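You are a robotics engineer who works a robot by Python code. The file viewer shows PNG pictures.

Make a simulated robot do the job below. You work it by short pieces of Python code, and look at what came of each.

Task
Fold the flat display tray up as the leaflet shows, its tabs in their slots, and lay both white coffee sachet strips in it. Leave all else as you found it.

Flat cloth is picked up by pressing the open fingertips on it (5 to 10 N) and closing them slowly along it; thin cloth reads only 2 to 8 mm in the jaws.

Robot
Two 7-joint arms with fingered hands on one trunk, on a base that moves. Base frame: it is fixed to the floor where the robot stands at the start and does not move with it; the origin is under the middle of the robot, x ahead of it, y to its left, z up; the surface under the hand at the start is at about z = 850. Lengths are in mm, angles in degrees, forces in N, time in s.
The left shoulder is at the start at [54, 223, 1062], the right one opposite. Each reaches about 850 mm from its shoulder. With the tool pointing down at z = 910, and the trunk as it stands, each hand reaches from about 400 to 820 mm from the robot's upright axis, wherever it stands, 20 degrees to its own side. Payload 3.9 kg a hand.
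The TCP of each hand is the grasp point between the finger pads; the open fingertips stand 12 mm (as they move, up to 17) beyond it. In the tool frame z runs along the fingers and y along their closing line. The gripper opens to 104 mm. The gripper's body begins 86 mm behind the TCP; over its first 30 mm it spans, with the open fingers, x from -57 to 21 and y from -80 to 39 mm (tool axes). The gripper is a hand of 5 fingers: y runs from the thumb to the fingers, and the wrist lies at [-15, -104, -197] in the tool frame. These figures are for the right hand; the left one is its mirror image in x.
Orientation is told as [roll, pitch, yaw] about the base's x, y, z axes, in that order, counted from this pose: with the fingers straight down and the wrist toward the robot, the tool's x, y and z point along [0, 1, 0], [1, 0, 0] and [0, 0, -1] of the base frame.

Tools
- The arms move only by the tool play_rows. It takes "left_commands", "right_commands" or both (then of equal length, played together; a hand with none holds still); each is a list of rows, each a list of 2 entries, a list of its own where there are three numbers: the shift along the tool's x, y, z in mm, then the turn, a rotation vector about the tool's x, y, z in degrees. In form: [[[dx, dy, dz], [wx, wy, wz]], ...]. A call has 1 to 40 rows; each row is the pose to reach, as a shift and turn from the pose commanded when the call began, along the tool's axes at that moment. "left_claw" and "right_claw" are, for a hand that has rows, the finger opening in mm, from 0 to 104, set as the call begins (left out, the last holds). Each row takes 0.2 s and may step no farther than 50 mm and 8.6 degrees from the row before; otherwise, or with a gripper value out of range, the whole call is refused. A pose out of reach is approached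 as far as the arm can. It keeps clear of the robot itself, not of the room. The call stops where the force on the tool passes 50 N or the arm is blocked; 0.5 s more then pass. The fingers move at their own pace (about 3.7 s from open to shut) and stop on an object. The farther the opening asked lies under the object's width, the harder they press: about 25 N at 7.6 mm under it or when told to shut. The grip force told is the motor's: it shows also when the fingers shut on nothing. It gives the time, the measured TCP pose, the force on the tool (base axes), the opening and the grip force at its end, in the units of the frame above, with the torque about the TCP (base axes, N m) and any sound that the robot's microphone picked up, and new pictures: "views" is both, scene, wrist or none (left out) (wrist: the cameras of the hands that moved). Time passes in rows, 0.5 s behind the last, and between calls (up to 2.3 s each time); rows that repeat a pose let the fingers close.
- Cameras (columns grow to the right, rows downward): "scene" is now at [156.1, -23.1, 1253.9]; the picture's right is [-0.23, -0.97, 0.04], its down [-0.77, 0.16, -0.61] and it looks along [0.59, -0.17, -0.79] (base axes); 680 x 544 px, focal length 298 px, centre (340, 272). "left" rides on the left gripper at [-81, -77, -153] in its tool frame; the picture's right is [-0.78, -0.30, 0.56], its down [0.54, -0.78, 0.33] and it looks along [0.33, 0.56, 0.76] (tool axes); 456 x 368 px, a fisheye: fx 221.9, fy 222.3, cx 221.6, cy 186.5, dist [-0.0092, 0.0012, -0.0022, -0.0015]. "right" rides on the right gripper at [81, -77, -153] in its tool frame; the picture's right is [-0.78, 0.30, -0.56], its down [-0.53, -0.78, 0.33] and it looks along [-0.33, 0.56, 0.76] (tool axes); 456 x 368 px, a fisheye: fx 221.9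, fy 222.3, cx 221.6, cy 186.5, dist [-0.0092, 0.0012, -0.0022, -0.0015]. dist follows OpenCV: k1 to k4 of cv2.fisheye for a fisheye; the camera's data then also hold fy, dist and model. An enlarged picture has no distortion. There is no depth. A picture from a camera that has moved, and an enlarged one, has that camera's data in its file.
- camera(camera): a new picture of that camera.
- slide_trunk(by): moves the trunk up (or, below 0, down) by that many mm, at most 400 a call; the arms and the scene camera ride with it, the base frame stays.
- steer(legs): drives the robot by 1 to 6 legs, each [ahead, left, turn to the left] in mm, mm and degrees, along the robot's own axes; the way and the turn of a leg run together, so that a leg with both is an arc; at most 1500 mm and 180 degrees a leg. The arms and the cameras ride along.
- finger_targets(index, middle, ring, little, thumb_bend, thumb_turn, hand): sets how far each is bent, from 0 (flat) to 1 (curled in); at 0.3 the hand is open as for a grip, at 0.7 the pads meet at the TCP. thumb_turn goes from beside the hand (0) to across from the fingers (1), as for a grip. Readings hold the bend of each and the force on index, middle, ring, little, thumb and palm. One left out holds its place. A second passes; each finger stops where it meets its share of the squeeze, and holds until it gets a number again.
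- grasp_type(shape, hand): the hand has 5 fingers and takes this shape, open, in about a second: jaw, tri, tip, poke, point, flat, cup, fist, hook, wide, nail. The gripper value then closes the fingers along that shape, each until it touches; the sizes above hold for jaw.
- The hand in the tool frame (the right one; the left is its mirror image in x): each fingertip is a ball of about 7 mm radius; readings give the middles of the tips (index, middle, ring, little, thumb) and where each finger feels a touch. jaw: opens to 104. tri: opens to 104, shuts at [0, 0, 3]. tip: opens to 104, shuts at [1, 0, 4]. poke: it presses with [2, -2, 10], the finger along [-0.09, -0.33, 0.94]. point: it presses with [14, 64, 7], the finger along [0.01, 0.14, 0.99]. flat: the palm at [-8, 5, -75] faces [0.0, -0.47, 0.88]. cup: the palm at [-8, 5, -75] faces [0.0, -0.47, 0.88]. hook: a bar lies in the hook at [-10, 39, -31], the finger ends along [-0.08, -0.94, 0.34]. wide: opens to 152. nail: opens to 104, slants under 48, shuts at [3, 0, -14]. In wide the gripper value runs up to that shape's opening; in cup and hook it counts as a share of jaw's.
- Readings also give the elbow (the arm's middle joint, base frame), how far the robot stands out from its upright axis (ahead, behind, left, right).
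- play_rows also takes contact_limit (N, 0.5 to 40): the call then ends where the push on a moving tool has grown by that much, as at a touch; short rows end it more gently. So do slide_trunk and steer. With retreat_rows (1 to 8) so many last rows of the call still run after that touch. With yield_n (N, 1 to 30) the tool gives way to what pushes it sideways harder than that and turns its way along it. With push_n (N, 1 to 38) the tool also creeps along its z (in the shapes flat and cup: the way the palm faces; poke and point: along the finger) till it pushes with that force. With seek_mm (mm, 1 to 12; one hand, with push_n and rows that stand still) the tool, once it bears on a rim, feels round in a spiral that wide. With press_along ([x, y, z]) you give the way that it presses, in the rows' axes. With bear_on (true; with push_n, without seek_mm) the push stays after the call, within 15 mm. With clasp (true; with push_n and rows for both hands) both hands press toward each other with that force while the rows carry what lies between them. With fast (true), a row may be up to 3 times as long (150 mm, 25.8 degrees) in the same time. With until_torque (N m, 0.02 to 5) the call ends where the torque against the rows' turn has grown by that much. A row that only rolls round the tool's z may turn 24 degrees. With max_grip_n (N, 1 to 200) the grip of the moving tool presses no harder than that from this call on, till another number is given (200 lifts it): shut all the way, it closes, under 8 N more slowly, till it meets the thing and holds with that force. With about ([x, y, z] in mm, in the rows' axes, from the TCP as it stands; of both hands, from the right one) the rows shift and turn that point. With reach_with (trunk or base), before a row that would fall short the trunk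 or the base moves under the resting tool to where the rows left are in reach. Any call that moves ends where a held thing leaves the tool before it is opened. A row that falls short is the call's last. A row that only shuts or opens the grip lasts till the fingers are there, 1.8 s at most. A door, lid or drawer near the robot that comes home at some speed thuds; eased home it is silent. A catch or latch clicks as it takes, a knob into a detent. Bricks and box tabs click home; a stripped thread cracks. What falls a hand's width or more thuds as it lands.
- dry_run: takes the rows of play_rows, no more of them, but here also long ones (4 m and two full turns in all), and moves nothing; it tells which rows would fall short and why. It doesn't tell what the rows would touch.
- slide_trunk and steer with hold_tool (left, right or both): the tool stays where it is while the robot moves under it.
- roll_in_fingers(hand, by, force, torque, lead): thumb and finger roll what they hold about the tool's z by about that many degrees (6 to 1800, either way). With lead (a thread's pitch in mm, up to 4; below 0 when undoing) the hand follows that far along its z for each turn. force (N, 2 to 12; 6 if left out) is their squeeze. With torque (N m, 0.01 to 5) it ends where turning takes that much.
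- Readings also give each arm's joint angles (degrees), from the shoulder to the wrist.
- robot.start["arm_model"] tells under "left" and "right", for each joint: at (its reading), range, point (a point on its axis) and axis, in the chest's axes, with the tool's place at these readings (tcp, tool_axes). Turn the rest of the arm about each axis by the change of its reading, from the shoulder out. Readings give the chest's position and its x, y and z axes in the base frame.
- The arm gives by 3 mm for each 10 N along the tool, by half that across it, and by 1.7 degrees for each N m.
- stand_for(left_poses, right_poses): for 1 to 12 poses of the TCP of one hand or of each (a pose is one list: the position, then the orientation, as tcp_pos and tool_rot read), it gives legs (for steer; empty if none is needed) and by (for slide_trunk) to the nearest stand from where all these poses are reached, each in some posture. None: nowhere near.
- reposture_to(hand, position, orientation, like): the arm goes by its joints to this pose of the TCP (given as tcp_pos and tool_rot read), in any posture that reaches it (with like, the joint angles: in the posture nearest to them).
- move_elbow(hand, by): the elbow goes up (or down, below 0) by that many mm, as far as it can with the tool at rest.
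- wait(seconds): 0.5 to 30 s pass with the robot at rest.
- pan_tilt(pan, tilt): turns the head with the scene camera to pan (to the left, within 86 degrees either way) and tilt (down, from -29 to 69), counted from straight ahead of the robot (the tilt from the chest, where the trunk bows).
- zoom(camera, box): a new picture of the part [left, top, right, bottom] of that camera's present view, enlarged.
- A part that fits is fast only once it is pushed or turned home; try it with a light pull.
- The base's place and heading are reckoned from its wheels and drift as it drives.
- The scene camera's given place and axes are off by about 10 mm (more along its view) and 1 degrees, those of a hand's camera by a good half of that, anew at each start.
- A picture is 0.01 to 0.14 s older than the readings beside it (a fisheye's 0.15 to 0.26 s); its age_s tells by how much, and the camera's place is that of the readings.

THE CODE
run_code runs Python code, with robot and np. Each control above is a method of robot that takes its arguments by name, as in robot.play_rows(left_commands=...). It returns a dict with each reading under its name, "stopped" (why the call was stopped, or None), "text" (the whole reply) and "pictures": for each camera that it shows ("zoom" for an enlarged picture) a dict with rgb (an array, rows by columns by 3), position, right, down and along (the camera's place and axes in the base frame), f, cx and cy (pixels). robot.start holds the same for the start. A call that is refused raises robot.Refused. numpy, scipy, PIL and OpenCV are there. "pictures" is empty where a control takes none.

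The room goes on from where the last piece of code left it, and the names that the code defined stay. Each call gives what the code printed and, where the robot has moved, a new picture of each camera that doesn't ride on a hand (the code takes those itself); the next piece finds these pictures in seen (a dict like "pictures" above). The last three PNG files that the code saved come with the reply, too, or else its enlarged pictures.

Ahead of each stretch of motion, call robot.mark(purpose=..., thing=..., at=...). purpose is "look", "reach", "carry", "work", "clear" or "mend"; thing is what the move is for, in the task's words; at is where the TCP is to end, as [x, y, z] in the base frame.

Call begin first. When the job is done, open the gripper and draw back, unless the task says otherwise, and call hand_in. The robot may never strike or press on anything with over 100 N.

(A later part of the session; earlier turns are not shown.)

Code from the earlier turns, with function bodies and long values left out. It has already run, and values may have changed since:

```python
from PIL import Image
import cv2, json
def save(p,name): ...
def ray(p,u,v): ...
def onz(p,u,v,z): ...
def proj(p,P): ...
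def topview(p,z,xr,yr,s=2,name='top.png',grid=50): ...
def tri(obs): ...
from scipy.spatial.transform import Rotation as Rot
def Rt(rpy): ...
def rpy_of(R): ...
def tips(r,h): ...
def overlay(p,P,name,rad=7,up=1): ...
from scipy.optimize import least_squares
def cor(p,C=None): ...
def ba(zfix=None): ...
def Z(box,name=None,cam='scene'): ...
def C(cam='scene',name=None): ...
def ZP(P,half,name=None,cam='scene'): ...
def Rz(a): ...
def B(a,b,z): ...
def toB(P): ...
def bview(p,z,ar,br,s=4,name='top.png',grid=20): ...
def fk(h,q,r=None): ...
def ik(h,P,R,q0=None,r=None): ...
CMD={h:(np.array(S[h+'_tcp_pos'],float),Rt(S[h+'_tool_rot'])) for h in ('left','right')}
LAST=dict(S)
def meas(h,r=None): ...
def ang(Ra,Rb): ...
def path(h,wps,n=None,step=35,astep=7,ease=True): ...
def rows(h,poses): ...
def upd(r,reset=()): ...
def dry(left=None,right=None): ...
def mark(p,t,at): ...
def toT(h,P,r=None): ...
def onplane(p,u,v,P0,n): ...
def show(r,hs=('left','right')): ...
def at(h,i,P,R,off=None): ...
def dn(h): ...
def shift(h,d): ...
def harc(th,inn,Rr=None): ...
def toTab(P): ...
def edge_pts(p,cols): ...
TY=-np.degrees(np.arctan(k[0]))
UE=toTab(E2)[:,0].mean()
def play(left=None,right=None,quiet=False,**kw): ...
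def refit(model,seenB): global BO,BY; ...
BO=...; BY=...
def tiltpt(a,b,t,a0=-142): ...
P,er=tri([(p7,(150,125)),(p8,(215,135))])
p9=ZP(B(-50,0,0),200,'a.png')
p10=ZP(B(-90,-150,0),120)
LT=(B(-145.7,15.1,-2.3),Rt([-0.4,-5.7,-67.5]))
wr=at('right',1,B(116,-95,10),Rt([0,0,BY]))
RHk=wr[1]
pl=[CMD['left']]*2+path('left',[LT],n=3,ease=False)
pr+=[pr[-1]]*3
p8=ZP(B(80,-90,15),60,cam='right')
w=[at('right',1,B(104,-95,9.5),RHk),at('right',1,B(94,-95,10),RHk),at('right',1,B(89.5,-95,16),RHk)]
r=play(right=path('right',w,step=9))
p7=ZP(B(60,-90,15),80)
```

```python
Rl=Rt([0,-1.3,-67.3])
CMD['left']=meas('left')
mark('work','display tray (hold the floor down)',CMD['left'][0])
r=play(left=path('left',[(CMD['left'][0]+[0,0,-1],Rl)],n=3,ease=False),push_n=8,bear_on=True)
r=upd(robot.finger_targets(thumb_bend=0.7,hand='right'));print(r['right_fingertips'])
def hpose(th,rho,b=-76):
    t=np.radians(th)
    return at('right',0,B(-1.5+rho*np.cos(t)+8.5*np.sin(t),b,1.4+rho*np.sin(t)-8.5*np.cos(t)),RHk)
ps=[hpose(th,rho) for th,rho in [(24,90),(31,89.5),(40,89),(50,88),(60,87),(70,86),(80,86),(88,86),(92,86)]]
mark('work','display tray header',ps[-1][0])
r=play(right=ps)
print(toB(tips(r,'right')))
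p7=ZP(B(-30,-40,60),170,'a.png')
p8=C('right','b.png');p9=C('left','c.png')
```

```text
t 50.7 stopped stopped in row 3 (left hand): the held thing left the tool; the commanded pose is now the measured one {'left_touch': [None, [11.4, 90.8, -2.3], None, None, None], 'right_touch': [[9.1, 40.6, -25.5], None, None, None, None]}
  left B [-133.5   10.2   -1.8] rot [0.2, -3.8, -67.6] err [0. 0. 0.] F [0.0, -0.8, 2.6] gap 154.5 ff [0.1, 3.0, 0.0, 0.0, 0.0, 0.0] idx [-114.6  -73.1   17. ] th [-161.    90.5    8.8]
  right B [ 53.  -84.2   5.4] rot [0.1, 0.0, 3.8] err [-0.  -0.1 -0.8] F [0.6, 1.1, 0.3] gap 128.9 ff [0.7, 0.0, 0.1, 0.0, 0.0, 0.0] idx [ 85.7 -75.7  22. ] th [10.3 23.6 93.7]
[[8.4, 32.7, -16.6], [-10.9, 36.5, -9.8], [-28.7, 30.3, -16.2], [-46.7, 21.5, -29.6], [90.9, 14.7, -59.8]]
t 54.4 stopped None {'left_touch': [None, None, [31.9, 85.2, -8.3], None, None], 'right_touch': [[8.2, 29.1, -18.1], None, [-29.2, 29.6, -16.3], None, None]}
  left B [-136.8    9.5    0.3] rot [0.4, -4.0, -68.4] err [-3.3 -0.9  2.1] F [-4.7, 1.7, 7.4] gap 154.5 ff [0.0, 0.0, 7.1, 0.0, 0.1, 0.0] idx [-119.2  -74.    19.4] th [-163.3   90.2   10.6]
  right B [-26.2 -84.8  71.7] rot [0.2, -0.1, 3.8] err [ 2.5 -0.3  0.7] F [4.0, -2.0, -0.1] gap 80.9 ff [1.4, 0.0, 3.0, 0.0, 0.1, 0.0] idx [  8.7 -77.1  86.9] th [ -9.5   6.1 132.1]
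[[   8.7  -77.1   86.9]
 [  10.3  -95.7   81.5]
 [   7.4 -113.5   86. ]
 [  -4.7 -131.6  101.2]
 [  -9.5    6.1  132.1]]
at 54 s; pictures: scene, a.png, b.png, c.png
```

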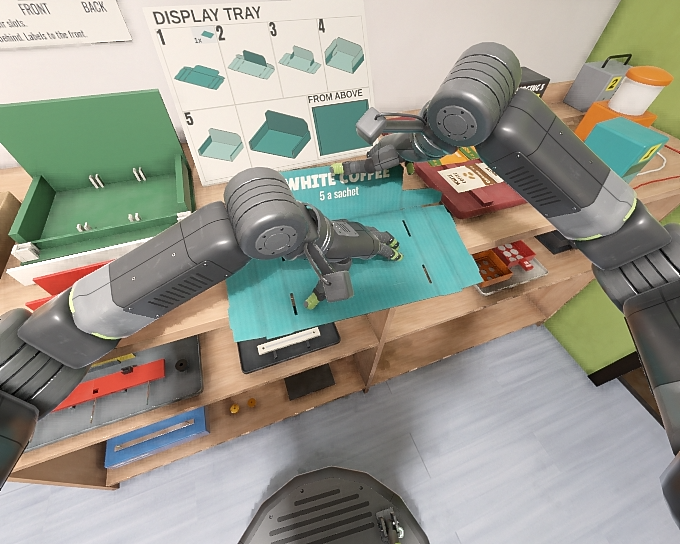

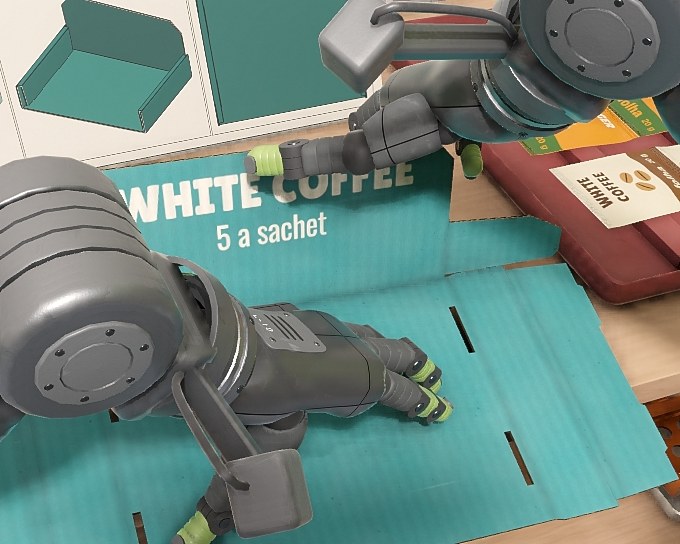

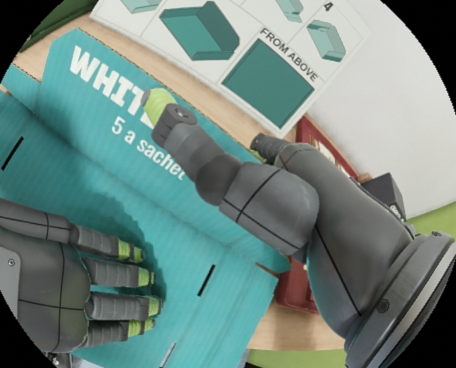

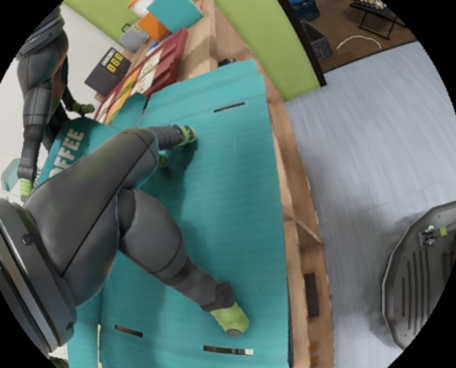

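```python
def rotabout(P,c,ax,deg): return np.array(c)+(np.array(P,float)-c)@Rot.from_rotvec(np.radians(deg)*np.array(ax,float)).as_matrix().T
ST=dict(da=0,db=0,yaw=0,tilt=0,H=0,eL=0,eR=0,L1=0,L2=0,L3=0,R1=0,R2=0,R3=0)
HZ=1.4
def mp(part,a,b,st=None,z=2.8):
    st=st or ST;P=np.array([a,b,z],float);s=1 if b>0 else -1;k='L' if b>0 else 'R'
    if part=='ear': P=rotabout(P,[0,s*118,HZ],[s,0,0],st['e'+k])
    if part in('ear','hdr'): P=rotabout(P,[-1.5,0,HZ],[0,-1,0],st['H'])
    if part=='in': P=rotabout(P,[0,s*168.5,HZ],[s,0,0],st[k+'3'])
    if part in('in','top'): P=rotabout(P,[0,s*162.5,HZ],[s,0,0],st[k+'2'])
    if part in('in','top','out'): P=rotabout(P,[0,s*121,HZ],[s,0,0],st[k+'1'])
    W=BO+Rz(BY)@(Rz(st['yaw'])@P+[st['da'],st['db'],0])
    if st['tilt']: W=rotabout(W,Rz(TY)@[UE,0,850],Rz(TY)@[0,-1,0],st['tilt'])
    return W
POLY=[('base',[(-1.5,121),(-181.5,121),(-181.5,-121),(-1.5,-121)]),('hdr',[(-1.5,118),(78.5,118),(98.5,98),(98.5,-98),(78.5,-118),(-1.5,-118)])]
for s in(1,-1):
    for part,pl in [('ear',[(1,118.1),(1,199),(5,203),(21,203),(33,179),(37,118.1)]),('out',[(-.5,121),(-.5,162.5),(-182.5,162.5),(-182.5,121)]),('in',[(-5,168.5),(-7.5,208),(-26,208),(-28,211),(-60,211),(-62,208),(-121,208),(-123,211),(-155,211),(-157,208),(-175.5,208),(-178.5,168.5)]),('base',[(-25.5,112.5),(-25.5,117),(-62,117),(-62,112.5)]),('base',[(-121,112.5),(-121,117),(-157.5,117),(-157.5,112.5)])]:
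        POLY.append((part,[(a,s*b) for a,b in pl]))
def wire(p,name,up=1,st=None):
    im=cv2.resize(p['rgb'],None,fx=up,fy=up,interpolation=cv2.INTER_CUBIC)
    for part,pl in POLY:
        W=np.array([mp(part,a,b,st) for a,b in pl+pl[:1]]);W=np.concatenate([np.linspace(W[i],W[i+1],6) for i in range(len(pl))])
        if ((W-p['position'])@p['along']).min()<5: continue
        cv2.polylines(im,[np.round((proj(p,W)+.5)*up-.5).astype(np.int32)],False,(255,0,0),1)
    Image.fromarray(im).save(name)
def fit(obs,keys):
    def f(x):
        st=dict(ST);st.update(zip(keys,x));r=[]
        for o in obs:
            p,uv,part,a,b=o[:5];W=mp(part,a,b,st,*o[5:]);r+=list((proj(p,W)[0]-uv)*np.linalg.norm(W-p['position'])/p['f'])
        return np.r_[r,0.01*(x-x0)]
    x0=np.array([ST[k] for k in keys],float);s=least_squares(f,x0);ST.update(zip(keys,s.x));print({k:round(float(ST[k]),1) for k in keys},s.fun[:-len(keys)])
ST.update(H=85,tilt=7)
fit([(p7,(455,307),'base',-25.5,-117),(p7,(533,485),'base',-157.5,-117),(p7,(676,475),'in',-175.5,-208),(p7,(565,263),'in',-7.5,-208),(p7,(132,514),'base',-121,117),(p7,(449,221),'hdr',37,-118),
 (p8,(78,27),'hdr',98.5,98),(p8,(54,39),'hdr',78.5,118),(p8,(215,266),'base',-25.5,-117),(p8,(278,281),'in',-7.5,-208),(p8,(21,137),'base',-25.5,117),(p9,(255,59),'in',-175.5,-208),(p9,(253,355),'base',-157.5,117)],['da','db','yaw','tilt','H'])
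wire(p7,'a.png');wire(p8,'b.png',2);print(toB(tips(LAST,'left')),toTab(tips(LAST,'left'))[:,0]-UE)
```

```text
{'da': -11.7, 'db': -2.6, 'yaw': -0.4, 'tilt': 13.8, 'H': 59.5} [-0.2 -0.5  0.4  0.9  1.2  4.5  0.4  0.4 -0.6  1.  -0.7  1.2  0.5 -0.5 -0.4  0.9  1.8 -1.   0.8 -3.6  0.9 -1.3 -1.2  0.1  0.7 -0.6]
[[-119.2  -74.    19.4]
 [ -97.4  -75.6   18. ]
 [ -81.9  -60.7   18.4]
 [ -68.6  -38.4   35.1]
 [-163.3   90.2   10.6]] [  8.8  30.4  46.7  61.3 -26.1]
at 54 s; pictures: a.png, b.png
```

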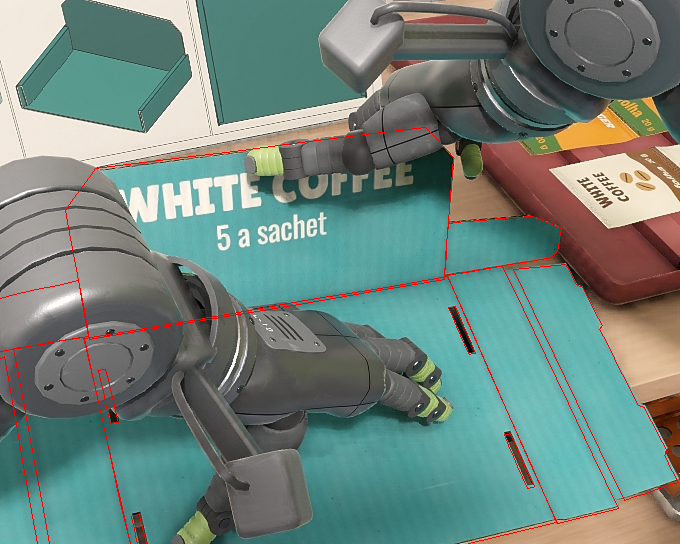

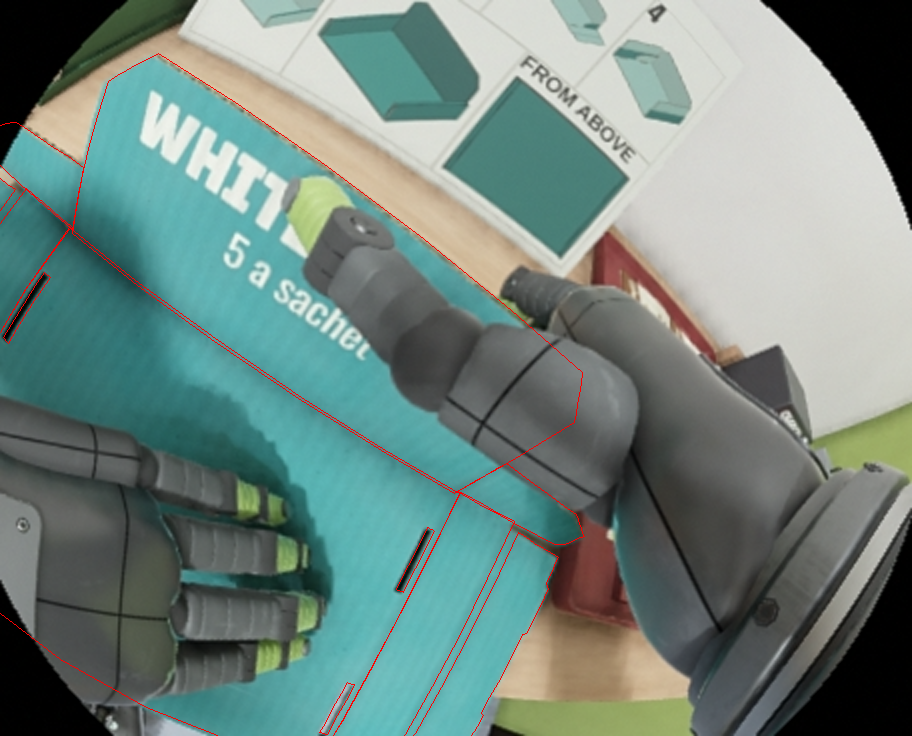

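```python
def absorb():
    global BO,BY
    BO=B(ST['da'],ST['db'],0);BY+=ST['yaw'];ST.update(da=0,db=0,yaw=0)
absorb()
Rl=Rt([0,0.8,-68]);CMD['left']=CMD['left']
midP=tips(LAST,'left')[1]
wl=at('left',1,np.r_[midP[:2]+[3,0],858.5],Rl)
wr=hpose(60,84)
mark('mend','display tray',wl[0])
r=play(left=path('left',[wl],n=4),right=path('right',[wr],n=4))
r=play(left=[CMD['left']]*3,push_n=15,bear_on=True)
print(toB(tips(r,'left')))
ST.update(tilt=0,H=60)
p7=ZP(B(-30,-40,60),170);wire(p7,'a.png')
p8=C('right');wire(p8,'b.png',2)
```

```text
t 55.8 stopped None {'left_touch': [None, [13.8, 94.0, -3.7], [32.5, 84.7, -5.3], None, None], 'right_touch': [[7.3, 29.2, -19.4], None, [-28.1, 27.7, -17.5], None, None]}
  left B [-123.3   10.3    4.2] rot [0.3, -0.1, -68.2] err [ 0.1 -1.5  5.5] F [-1.0, 0.7, 9.2] gap 154.5 ff [0.0, 9.6, 0.4, 0.0, 0.0, 0.0] idx [-104.3  -74.    17.5] th [-150.3   89.9   20.3]
  right B [ 13.4 -83.8  54.4] rot [0.1, 0.1, 3.8] err [ 0.5  0.2 -0.4] F [1.3, 0.3, -2.0] gap 80.6 ff [0.9, 0.0, 1.2, 0.0, 0.0, 0.0] idx [ 47.3 -75.7  71. ] th [ 29.7   7.3 114.6]
t 56.9 stopped None {'left_mean force': [-1.69, 1.57, 11.85], 'left_still pressing with': 15, 'left_touch': [None, [12.6, 94.4, -4.5], [31.7, 83.9, -5.6], None, None], 'right_mean force': [1.12, 0.23, -2.38], 'right_touch': [[8.4, 29.1, -20.8], None, [-27.5, 27.2, -18.2], None, None]}
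  left B [-124.4   10.4    2. ] rot [0.5, -0.4, -68.1] err [-1.  -1.5  2.9] F [-2.5, 1.9, 11.8] gap 154.5 ff [0.0, 8.0, 4.0, 0.0, 0.0, 0.0] idx [-105.3  -73.9   15.7] th [-151.7   90.    17.6]
  right B [ 13.3 -83.8  54.1] rot [0.1, 0.1, 3.8] err [ 0.4  0.2 -0.7] F [1.4, 1.0, -2.1] gap 80.6 ff [0.9, 0.0, 1.5, 0.0, 0.0, 0.0] idx [ 46.8 -75.8  70.6] th [ 29.6   7.4 114.3]
[[-105.3  -73.9   15.7]
 [ -82.3  -74.2   11.3]
 [ -67.9  -58.8   13.1]
 [ -54.9  -38.6   32.6]
 [-151.7   90.    17.6]]
at 57 s; pictures: scene, a.png, b.png
```

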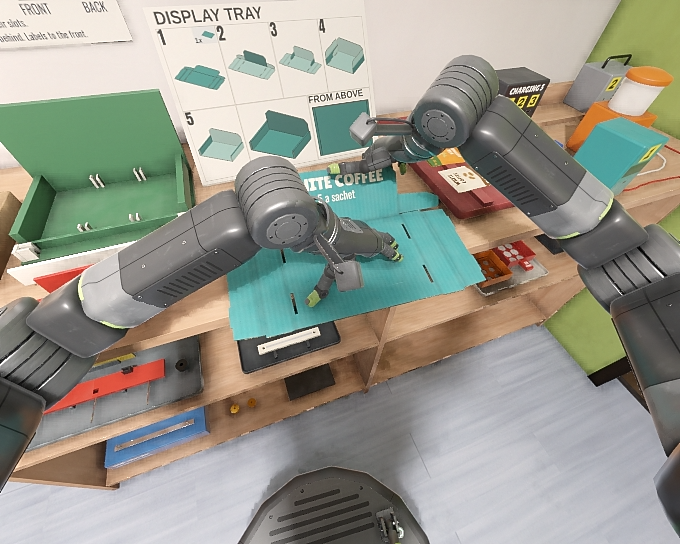

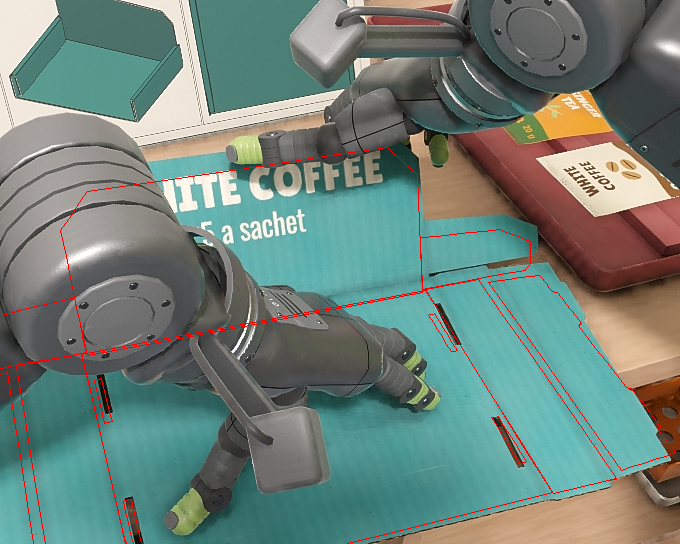

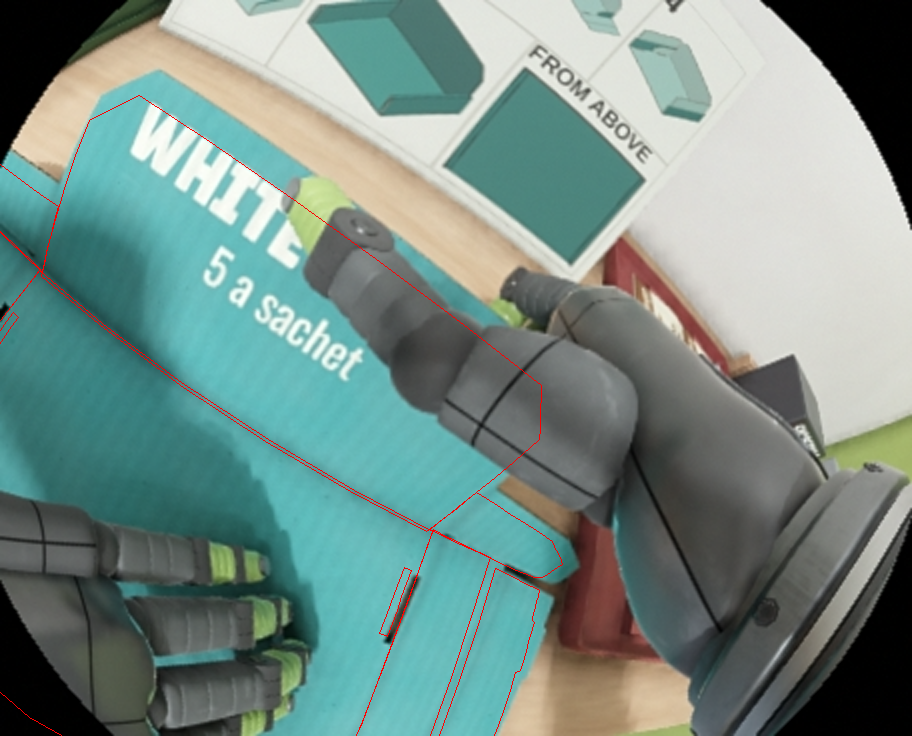

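```python
fit([(p7,(442,303),'base',-25.5,-117),(p7,(524,465),'base',-157.5,-117),(p7,(669,459),'in',-175.5,-208),(p7,(548,264),'in',-7.5,-208),(p7,(124,498),'base',-121,117),(p7,(423,222),'hdr',37,-118),(p7,(98,376),'base',-25.5,117),
 (p8,(80,35),'hdr',98.5,98),(p8,(51,47),'hdr',78.5,118),(p8,(210,288),'base',-25.5,-117),(p8,(277,299),'in',-7.5,-208)],['da','db','yaw','tilt','H'])
p7=ZP(B(-30,-40,60),170);wire(p7,'a.png')
p8=C('right');wire(p8,'b.png',2)
```

```text
{'da': -0.9, 'db': -1.4, 'yaw': -0.1, 'tilt': 6.7, 'H': 46.8} [-1.3  0.7  1.4  1.6  2.2  1.3 -0.6 -0.3  0.7  1.7  0.3  0.4 -2.4 -4.9 -0.2  0.4  0.1  1.1  0.9 -0.4 -0.8 -2.4]
at 57 s; pictures: a.png, b.png
```

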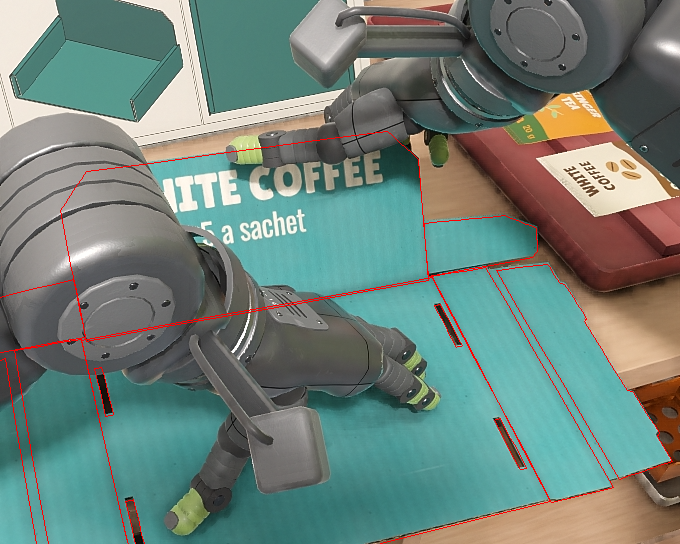

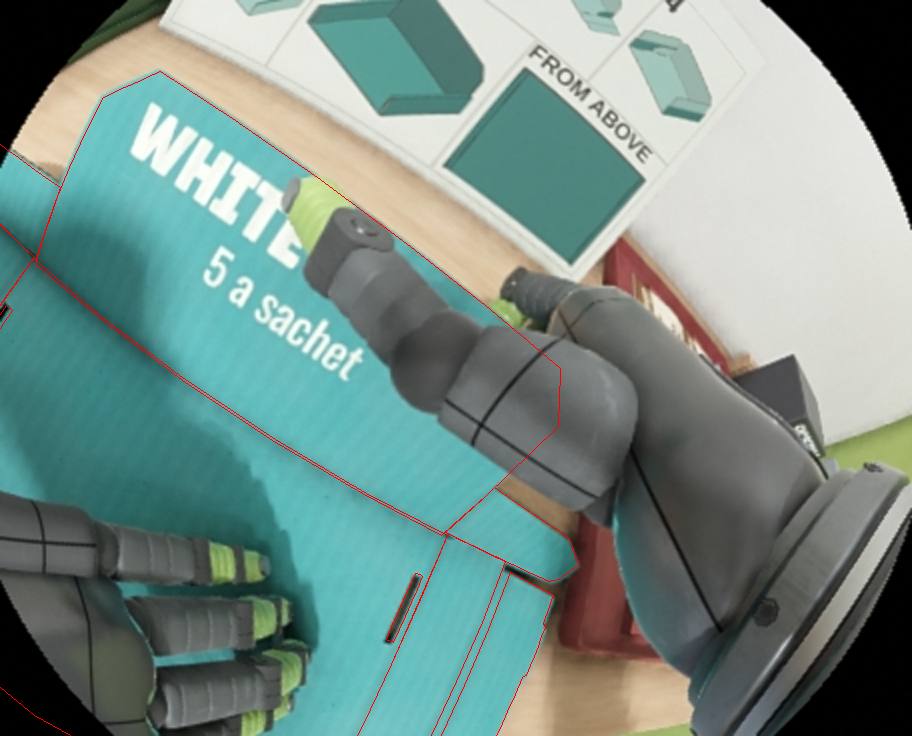

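```python
absorb()
c=tips(LAST,'left')[1:3].mean(0);Q=Rz(3.2);d=Rz(TY)@np.array([28,0,0.])
def rig(pose,dz=0,f=1): return (c+Rz(3.2*f)@(pose[0]-c)+d*f+[0,0,dz],Rz(3.2*f)@pose[1])
wl=[rig(CMD['left'],-2.5,0.05),rig(CMD['left'],-4,0.4),rig(CMD['left'],-4)]
h1=hpose(50,80)
wr=[rig(h1,0,0.05),rig(h1,0,0.4),rig(h1)]
pl=[wl[0],wl[0],rig(CMD['left'],-3.5,0.2),wl[1],rig(CMD['left'],-4,0.7),wl[2]]
pr=[hpose(55,82),wr[0],rig(h1,0,0.2),wr[1],rig(h1,0,0.7),wr[2]]
mark('mend','display tray',wl[-1][0])
r=play(left=pl,right=pr)
BO=c+Q@(BO-c)+d;BY+=3.2;ST.update(tilt=0,H=50)
print(toB(tips(r,'left')),toTab(tips(LAST,'left'))[:,0]-UE)
p7=ZP(B(-50,-30,40),170);wire(p7,'a.png')
p8=C('right');wire(p8,'b.png',2)
```

```text
t 58.7 stopped None {'left_touch': [None, [11.7, 92.8, -2.9], None, None, None], 'right_touch': [[8.4, 29.7, -21.5], None, [-27.8, 26.6, -19.0], None, None]}
  left B [-101.    10.4   -2.5] rot [0.2, -0.9, -65.5] err [-2.2 -1.8  2.4] F [-5.3, 3.6, 13.2] gap 154.5 ff [0.1, 13.1, 0.0, 0.1, 0.0, 0.0] idx [-78.1 -72.7  12. ] th [-131.9   88.8   12.4]
  right B [ 51.7 -76.6  41. ] rot [0.0, -0.1, 6.7] err [-0.2  0.1  0.3] F [1.0, -0.9, -1.0] gap 80.7 ff [1.0, 0.1, 0.9, 0.1, 0.0, 0.0] idx [ 85.  -67.   58.2] th [ 63.   15.4 101.1]
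[[-106.5  -72.7   12. ]
 [ -85.4  -72.2    6.1]
 [ -71.1  -59.4    9.8]
 [ -55.7  -37.8   28.5]
 [-151.2   91.5   12.4]] [36.5 57.6 72.  87.6 -6.8]
at 59 s; pictures: scene, a.png, b.png
```

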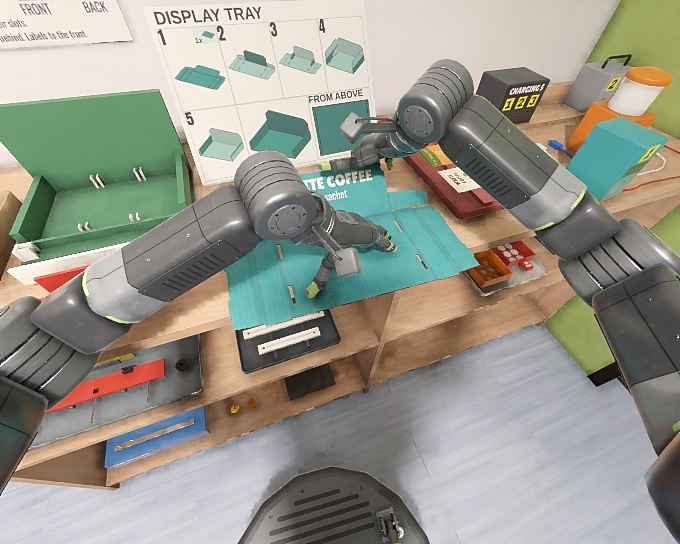

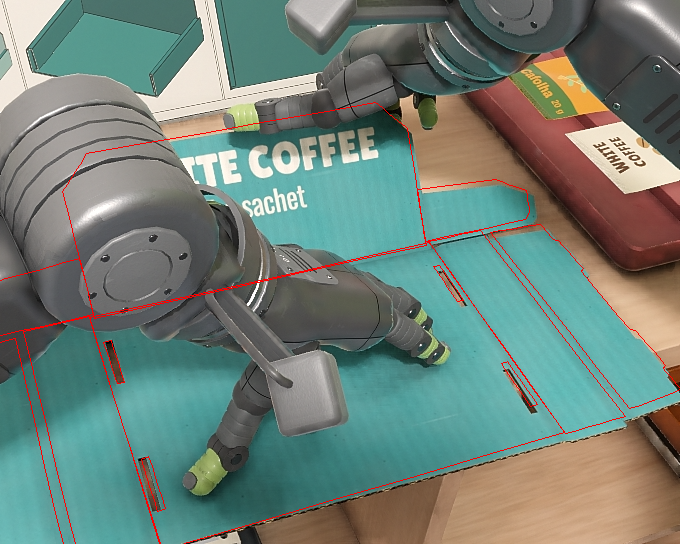

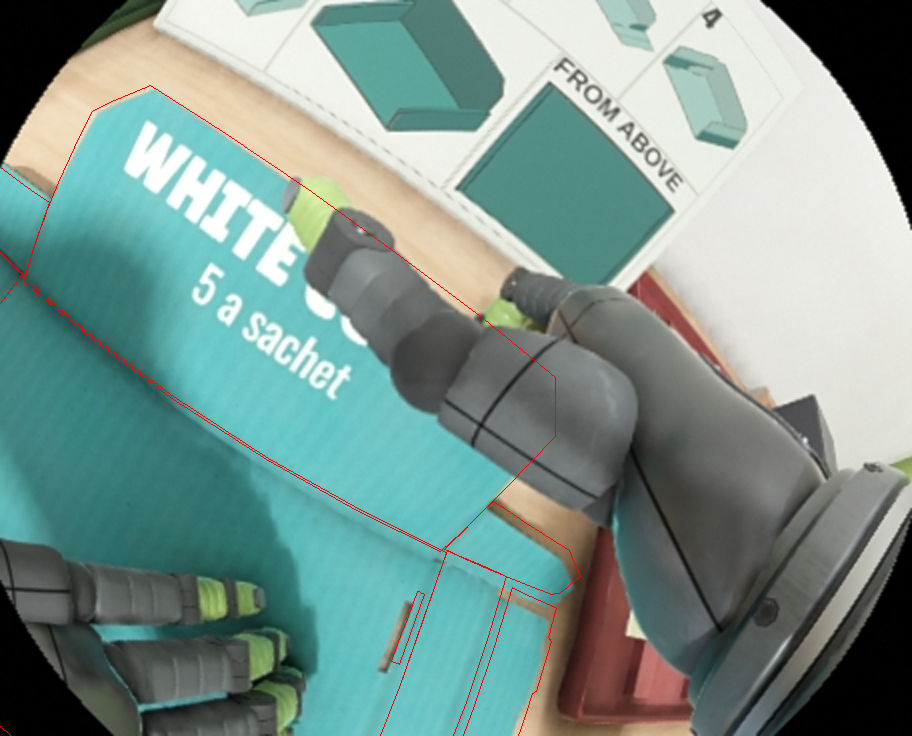

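```python
fit([(p7,(442,271),'base',-25.5,-117),(p7,(537,412),'base',-157.5,-117),(p7,(546,231),'in',-7.5,-208),(p7,(138,459),'base',-121,117),(p7,(106,343),'base',-25.5,117),(p7,(421,192),'hdr',37,-118),
 (p8,(75,42),'hdr',98.5,98),(p8,(47,55),'hdr',78.5,118),(p8,(206,301),'base',-25.5,-117),(p8,(274,311),'in',-7.5,-208)],['da','db','yaw','H'])
absorb()
r=upd(robot.grasp_type(shape='hook',hand='right'));print(r['right_fingertips'])
midP=CMD['left'][0]+CMD['left'][1]@np.array(LAST['left_fingertips'][1])+[-2,1,0]
pl=[at('left',1,midP,Rt([0,0.8+1.5*f,-65+21*f])) for f in (0.1,.3,.5,.7,.9,1)]
mark('work','display tray (hold the floor down)',pl[-1][0])
r=play(left=pl,push_n=15,bear_on=True)
print(toB(tips(r,'left')),toTab(tips(LAST,'left'))[:,0]-UE)
def hpose(th,rho,b=-76,yaw=0):
    t=np.radians(th)
    return at('right',0,B(-1.5+rho*np.cos(t)+8.5*np.sin(t),b,1.4+rho*np.sin(t)-8.5*np.cos(t)),Rt([0,0,BY+yaw]))
if not r['stopped']:
    ps=[hpose(th,rho,-76,yw) for th,rho,yw in [(52,83,3),(60,85,6),(70,86,10),(80,87,14),(90,87,18),(99,87,21),(104,87,22)]]
    mark('work','display tray header',ps[-1][0])
    r=play(right=ps);print(toB(tips(r,'right')))
ST.update(H=102)
p7=ZP(B(-50,-30,40),170);wire(p7,'a.png')
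p8=C('right');wire(p8,'b.png',2)
```

```text
{'da': -3.2, 'db': 0.0, 'yaw': -1.4, 'H': 50.3} [-0.1 -0.2 -0.4  0.7 -0.4 -0.3 -1.6  0.7 -2.2 -0.5  0.2  1.7  0.1  1.  -0.5  0.7  3.2  1.3  2.3 -0.9]
[[8.3, 33.1, -16.1], [-10.9, 36.5, -9.8], [-28.0, 31.7, -16.0], [-46.7, 21.5, -29.6], [49.6, 48.2, -41.3]]
t 61.3 stopped None {'left_still pressing with': 15, 'left_touch': [None, [11.2, 93.8, -4.4], None, None, None], 'right_touch': [[9.1, 29.5, -20.8], None, [-27.9, 27.0, -20.0], None, None]}
  left B [-150.   -12.4   -1.6] rot [0.6, -0.1, -44.6] err [-1.3 -3.3  3.7] F [-4.3, -1.1, 15.1] gap 154.5 ff [0.0, 15.3, 0.1, 0.0, 0.0, 0.1] idx [-101.   -83.6   11.7] th [-204.9   51.2   14.5]
  right B [ 28.2 -83.6  40.8] rot [0.1, -0.1, 6.7] err [-0.1 -0.3  0.1] F [1.2, 0.0, -1.1] gap 40.2 ff [0.9, 0.0, 0.9, 0.0, 0.0, 0.0] idx [ 60.6 -73.6  56.4] th [ 75.7 -33.7  82. ]
[[-101.   -83.6   11.7]
 [ -81.2  -77.2    7.9]
 [ -73.   -56.6   10.9]
 [ -67.3  -32.3   28.7]
 [-204.9   51.2   14.5]] [ 36.6  56.6  65.6  72.1 -62.6]
t 63.3 stopped None {'left_still pressing with': 15, 'left_touch': [None, [10.8, 93.9, -5.4], None, None, None], 'right_touch': [[12.1, 29.8, -10.4], None, None, None, None]}
  left B [-149.9  -12.6   -1.3] rot [0.6, -0.1, -44.6] err [-1.1 -3.4  4. ] F [-2.2, -0.1, 15.7] gap 154.5 ff [0.0, 15.4, 0.1, 0.1, 0.1, 0.0] idx [-100.8  -83.8   12. ] th [-204.7   51.1   14.8]
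  right B [-41.4 -96.3  72.3] rot [0.2, -0.3, 26.8] err [-0.2  0.3 -0.1] F [2.7, 0.5, -0.4] gap 39.7 ff [2.7, 0.1, 0.0, 0.1, 0.0, 0.0] idx [-13.3 -76.5  89.7] th [-14.1 -33.2 113.7]
[[ -13.3  -76.5   89.7]
 [  -3.5  -92.8   82.3]
 [  -2.5 -110.3   88.4]
 [  -4.2 -131.8  101.8]
 [ -14.1  -33.2  113.7]]
at 63 s; pictures: scene, a.png, b.png
```

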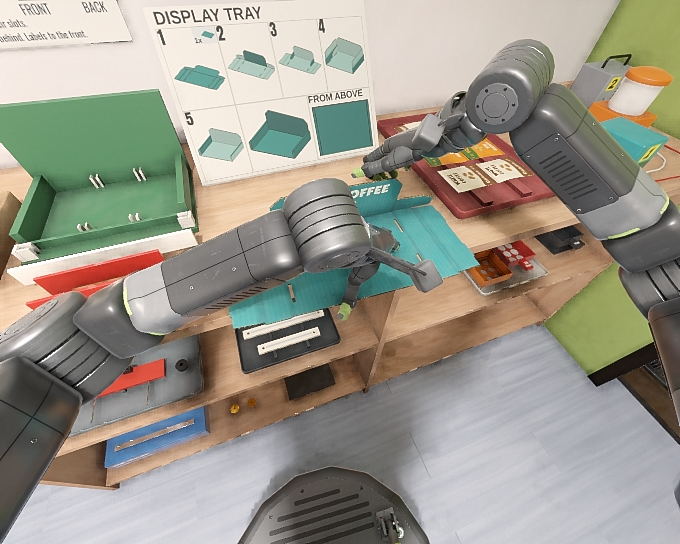

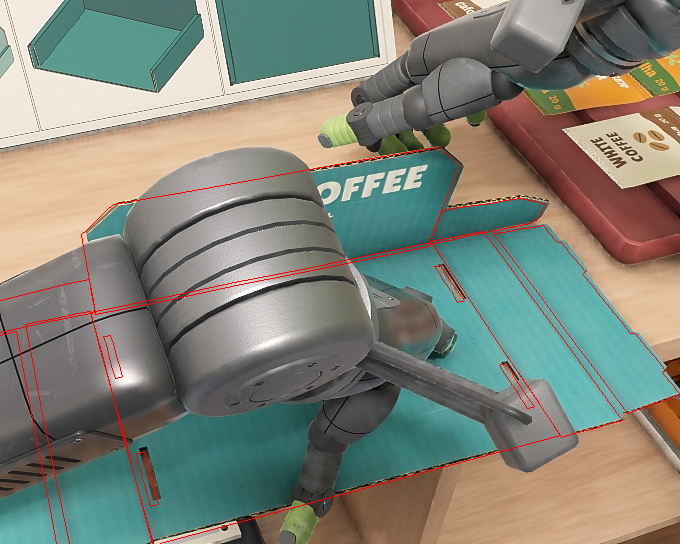

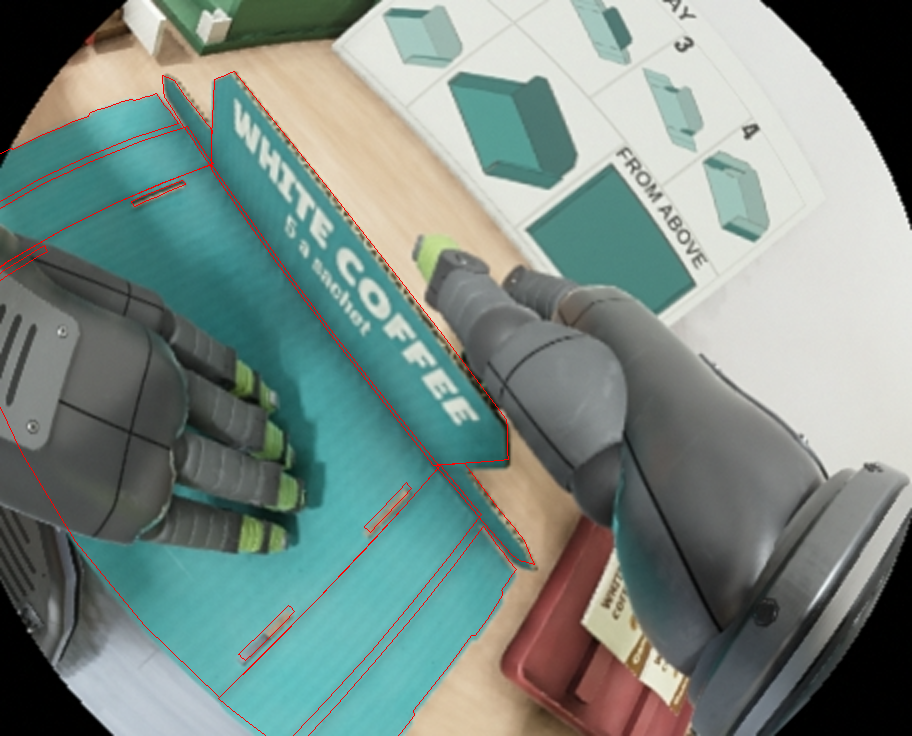

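```python
ps=[hpose(th,87,-76,yw) for th,yw in [(111,24),(118,25),(122,25),(122,25),(116,25),(105,25),(93,25),(84,25),(80,25)]]
mark('work','display tray header',ps[-1][0])
r=play(right=ps)
ST.update(H=90)
p7=ZP(B(-20,-130,40),90);wire(p7,'a.png')
p8=C('right');wire(p8,'b.png',2)
```

```text
t 65.6 stopped None {'left_still pressing with': 15, 'left_touch': [None, [11.3, 94.3, -4.7], None, None, None], 'right_touch': [[11.0, 27.0, -18.1], None, None, None, None]}
  left B [-149.8  -12.6   -1.2] rot [0.6, -0.1, -44.6] err [-1.  -3.4  4.1] F [-2.8, -1.2, 16.1] gap 154.5 ff [0.0, 15.4, 0.1, 0.0, 0.1, 0.0] idx [-100.7  -83.8   12.1] th [-204.6   51.1   14.9]
  right B [ -5.1 -97.5  68.9] rot [0.0, -0.1, 29.9] err [ 0.  -0.1  0.5] F [0.7, -0.2, -0.5] gap 39.9 ff [0.6, 0.0, 0.0, 0.0, 0.0, 0.0] idx [ 22.  -76.2  86.2] th [ 18.9 -32.8 110. ]
at 66 s; pictures: scene, a.png, b.png
```

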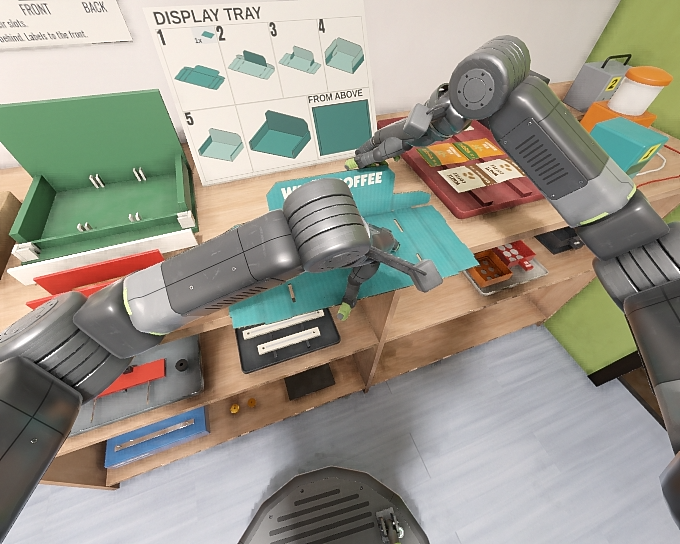

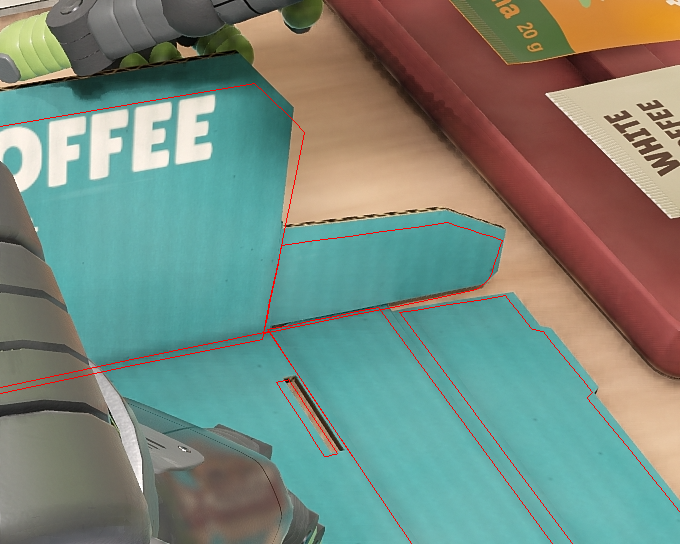

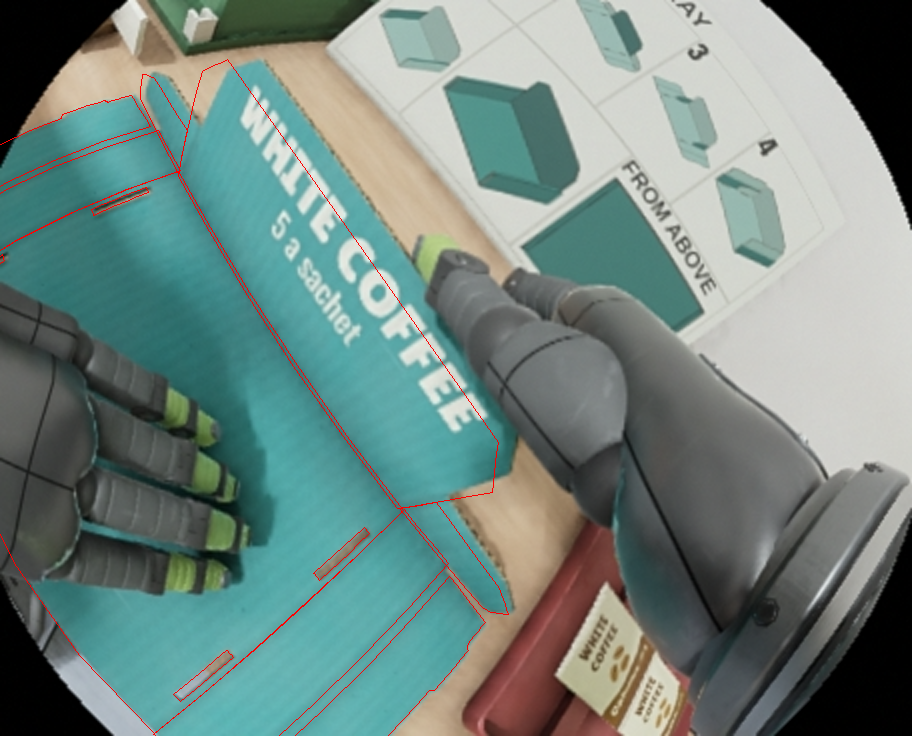

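```python
ST.update(H=78)
fit([(p7,(296,376),'base',-25.5,-117),(p7,(344,449),'base',-62,-117),(p7,(513,293),'in',-7.5,-208),(p7,(286,227),'hdr',37,-118),(p7,(293,108),'hdr',78.5,-118),
 (p8,(130,30),'hdr',98.5,98),(p8,(115,34),'hdr',78.5,118),(p8,(68,48),'in',-7.5,208),(p8,(243,311),'in',-7.5,-208),(p8,(48,108),'base',-62,112.5)],['da','db','yaw','H'])
absorb()
Rl=Rt([0,2.3,BY-48])
tl=at('left',1,B(-75,148,10),Rl);print(ik('left',*tl))
wl=[shift('left',(0,3,16)),at('left',1,B(-82,30,30),Rl),at('left',1,B(-76,140,24),Rl),tl]
pl=[CMD['left']]*2+path('left',wl,step=35)
pr=path('right',[hpose(56,87,-74,25)],n=3);sv=CMD['right'];CMD['right']=pr[-1]
pr+=[pr[-1]]*2+path('right',[hpose(56,87,-25,38)],n=len(pl)-5);CMD['right']=sv
mark('work','display tray (hold it down)',tl[0])
r=play(left=pl,right=pr)
r=play(left=[CMD['left']]*4,push_n=16,bear_on=True)
ST.update(H=65)
p7=ZP(B(-50,0,40),170);wire(p7,'a.png')
p8=C('right');wire(p8,'b.png',2);print(toB(tips(r,'left')))
```

```text
{'da': 1.7, 'db': -3.1, 'yaw': -0.3, 'H': 81.3} [-0.3 -0.2 -0.1  0.1 -0.4 -0.  -1.8  1.3  0.6  0.   0.9  0.1 -0.8  1.4 -0.5 -0.2  0.9  1.1  0.9 -0. ]
(array([ 68.9,  39.4, -57.3, 126.5,  59.2, -83.8,  31.9]), np.float64(0.002086292071380498))
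t 69.0 stopped None {'left_touch': [None, [10.8, 90.7, -1.3], None, None, None]}
  left B [-148.3  211.4    4.2] rot [0.2, 2.3, -43.2] err [-2.5  0.1 -0.4] F [0.2, -0.2, 3.2] gap 154.5 ff [0.0, 3.8, 0.0, 0.1, 0.0, 0.0] idx [-96.8 141.4  13.9] th [-204.4  273.    23.8]
  right B [ 32.8 -52.6  52. ] rot [0.2, 0.2, 42.5] err [ 0.3 -0.7  0.4] F [-0.1, -0.6, 0.3] gap 39.9 ff [0.0, 0.1, 0.0, 0.1, 0.1, 0.0] idx [ 54.6 -25.8  69.1] th [40.1 16.9 92.9]
t 70.3 stopped None {'left_mean force': [-2.16, 1.12, 9.66], 'left_still pressing with': 16, 'left_touch': [None, [11.6, 95.0, -4.4], None, None, None], 'right_mean force': [0.28, -0.12, 0.07]}
  left B [-146.8  212.4   -2.1] rot [0.5, 0.6, -43.3] err [-0.8  0.9  3.3] F [-4.5, 1.7, 13.3] gap 154.5 ff [0.0, 12.9, 0.0, 0.1, 0.1, 0.0] idx [-95.7 142.5  10.1] th [-203.3  274.4   15. ]
  right B [ 33.  -51.1  51.9] rot [0.2, 0.2, 42.9] err [0.4 0.8 0.3] F [0.7, 0.0, -0.3] gap 39.9 ff [0.0, 0.0, 0.0, 0.0, 0.0, 0.0] idx [ 54.6 -24.1  69. ] th [39.9 18.4 92.8]
[[ -95.7  142.5   10.1]
 [ -74.6  148.1    6.5]
 [ -67.7  170.6    8.2]
 [ -63.2  194.6   27.3]
 [-203.3  274.4   15. ]]
at 70 s; pictures: scene, a.png, b.png
```

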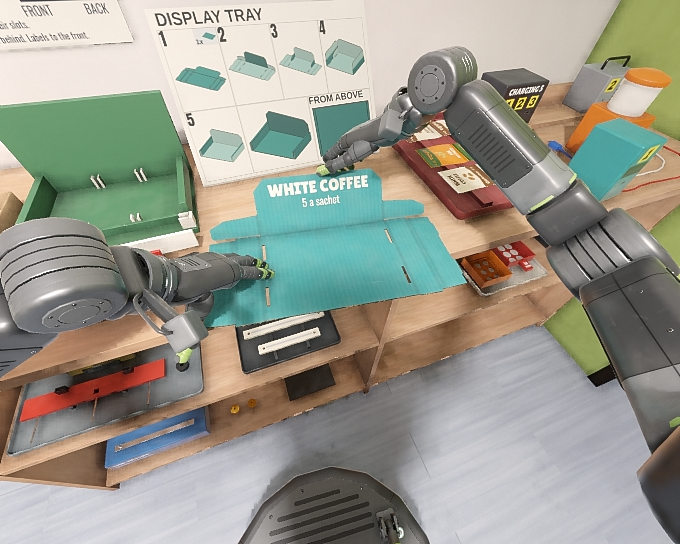

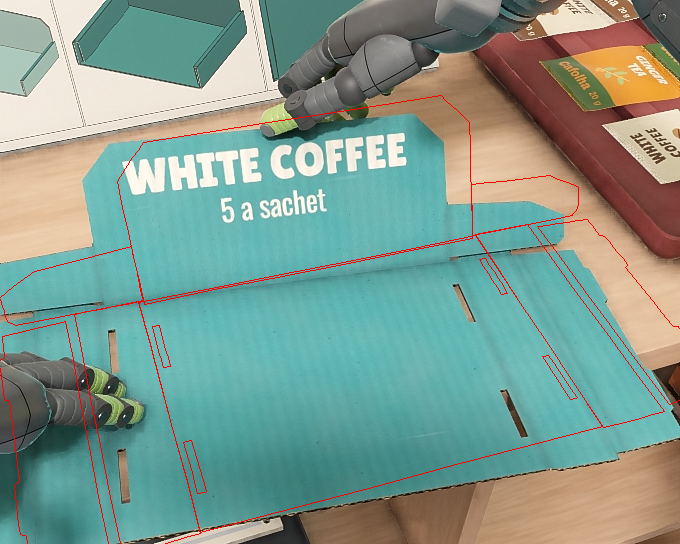

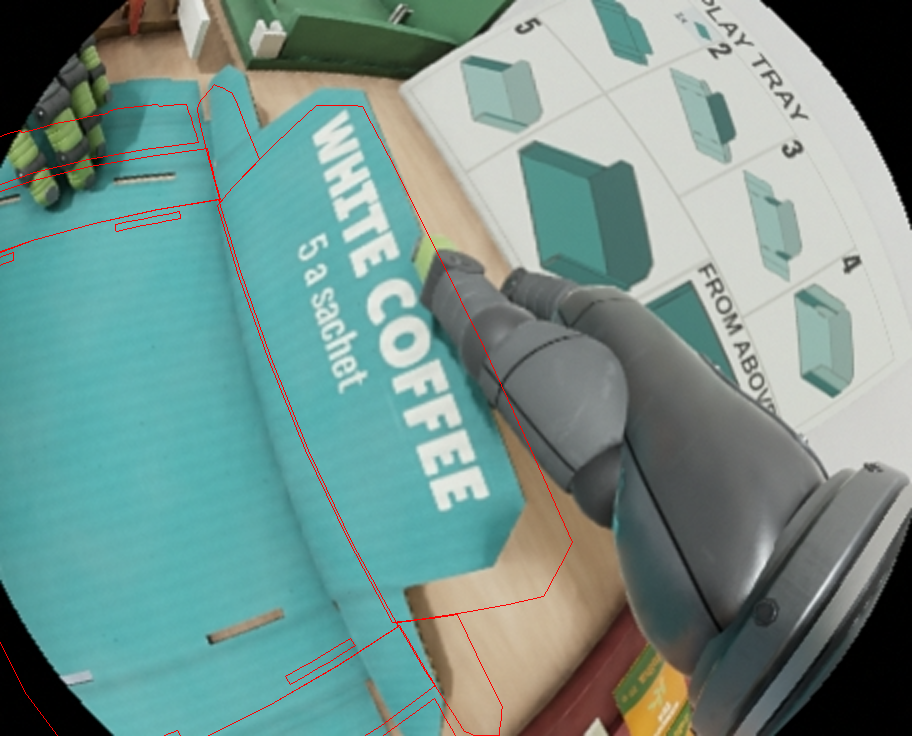

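```python
ST.update(H=55)
fit([(p7,(459,284),'base',-25.5,-117),(p7,(528,435),'base',-157.5,-117),(p7,(574,250),'in',-7.5,-208),(p7,(448,206),'hdr',37,-118),(p7,(444,140),'hdr',78.5,-118),(p7,(412,113),'hdr',98.5,-98),(p7,(108,143),'hdr',98.5,98),(p7,(83,180),'hdr',78.5,118),(p7,(108,330),'base',-25.5,117),(p7,(123,504),'base',-157.5,117),
 (p8,(181,45),'hdr',98.5,98),(p8,(158,44),'hdr',78.5,118),(p8,(99,40),'in',-7.5,208),(p8,(262,251),'hdr',98.5,-98),(p8,(142,309),'base',-25.5,-117)],['da','db','yaw','H'])
absorb();print(BY,TY)
wire(p7,'a.png');print(toB(tips(LAST,'left')),toB(tips(LAST,'right')))
for q in [('in',-175.5,208),('in',-175.5,-208),('in',-7.5,208),('ear',21,203),('base',-181.5,121),('base',-181.5,-121)]: print(q,toTab(mp(*q))-[UE,0,0])
```

```text
{'da': -8.3, 'db': 25.3, 'yaw': -5.6, 'H': 57.9} [-0.2  0.1  1.2  1.4 -0.9  0.4 -0.5  0.1  0.5  1.8  1.5  0.4  0.1  0.8 -1.4  0.8 -0.2  1.1 -0.3  1.1  0.3 -0.6  2.5 -0.7  0.1  0.5  1.2  0.9  2.6 -1.3]
-0.970312236213271 6.880573800908434
[[ -98.4  108.1   10.1]
 [ -78.   115.8    6.5]
 [ -73.2  138.8    8.2]
 [ -71.2  163.2   27.3]
 [-218.3  228.9   15. ]] [[ 67.4 -43.1  69. ]
 [ 82.5 -54.6  61.5]
 [ 90.1 -70.4  67.7]
 [ 96.6 -90.8  81.3]
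 [ 48.6  -2.2  92.8]]
('in', -175.5, 208) [-10.7  57.9 852.8]
('in', -175.5, -208) [ -67.6 -354.2  852.8]
('in', -7.5, 208) [155.7  34.9 852.8]
('ear', 21, 203) [171.6  27.7 871.2]
('base', -181.5, 121) [-28.6 -27.5 852.8]
('base', -181.5, -121) [ -61.6 -267.2  852.8]
at 70 s; pictures: a.png
```

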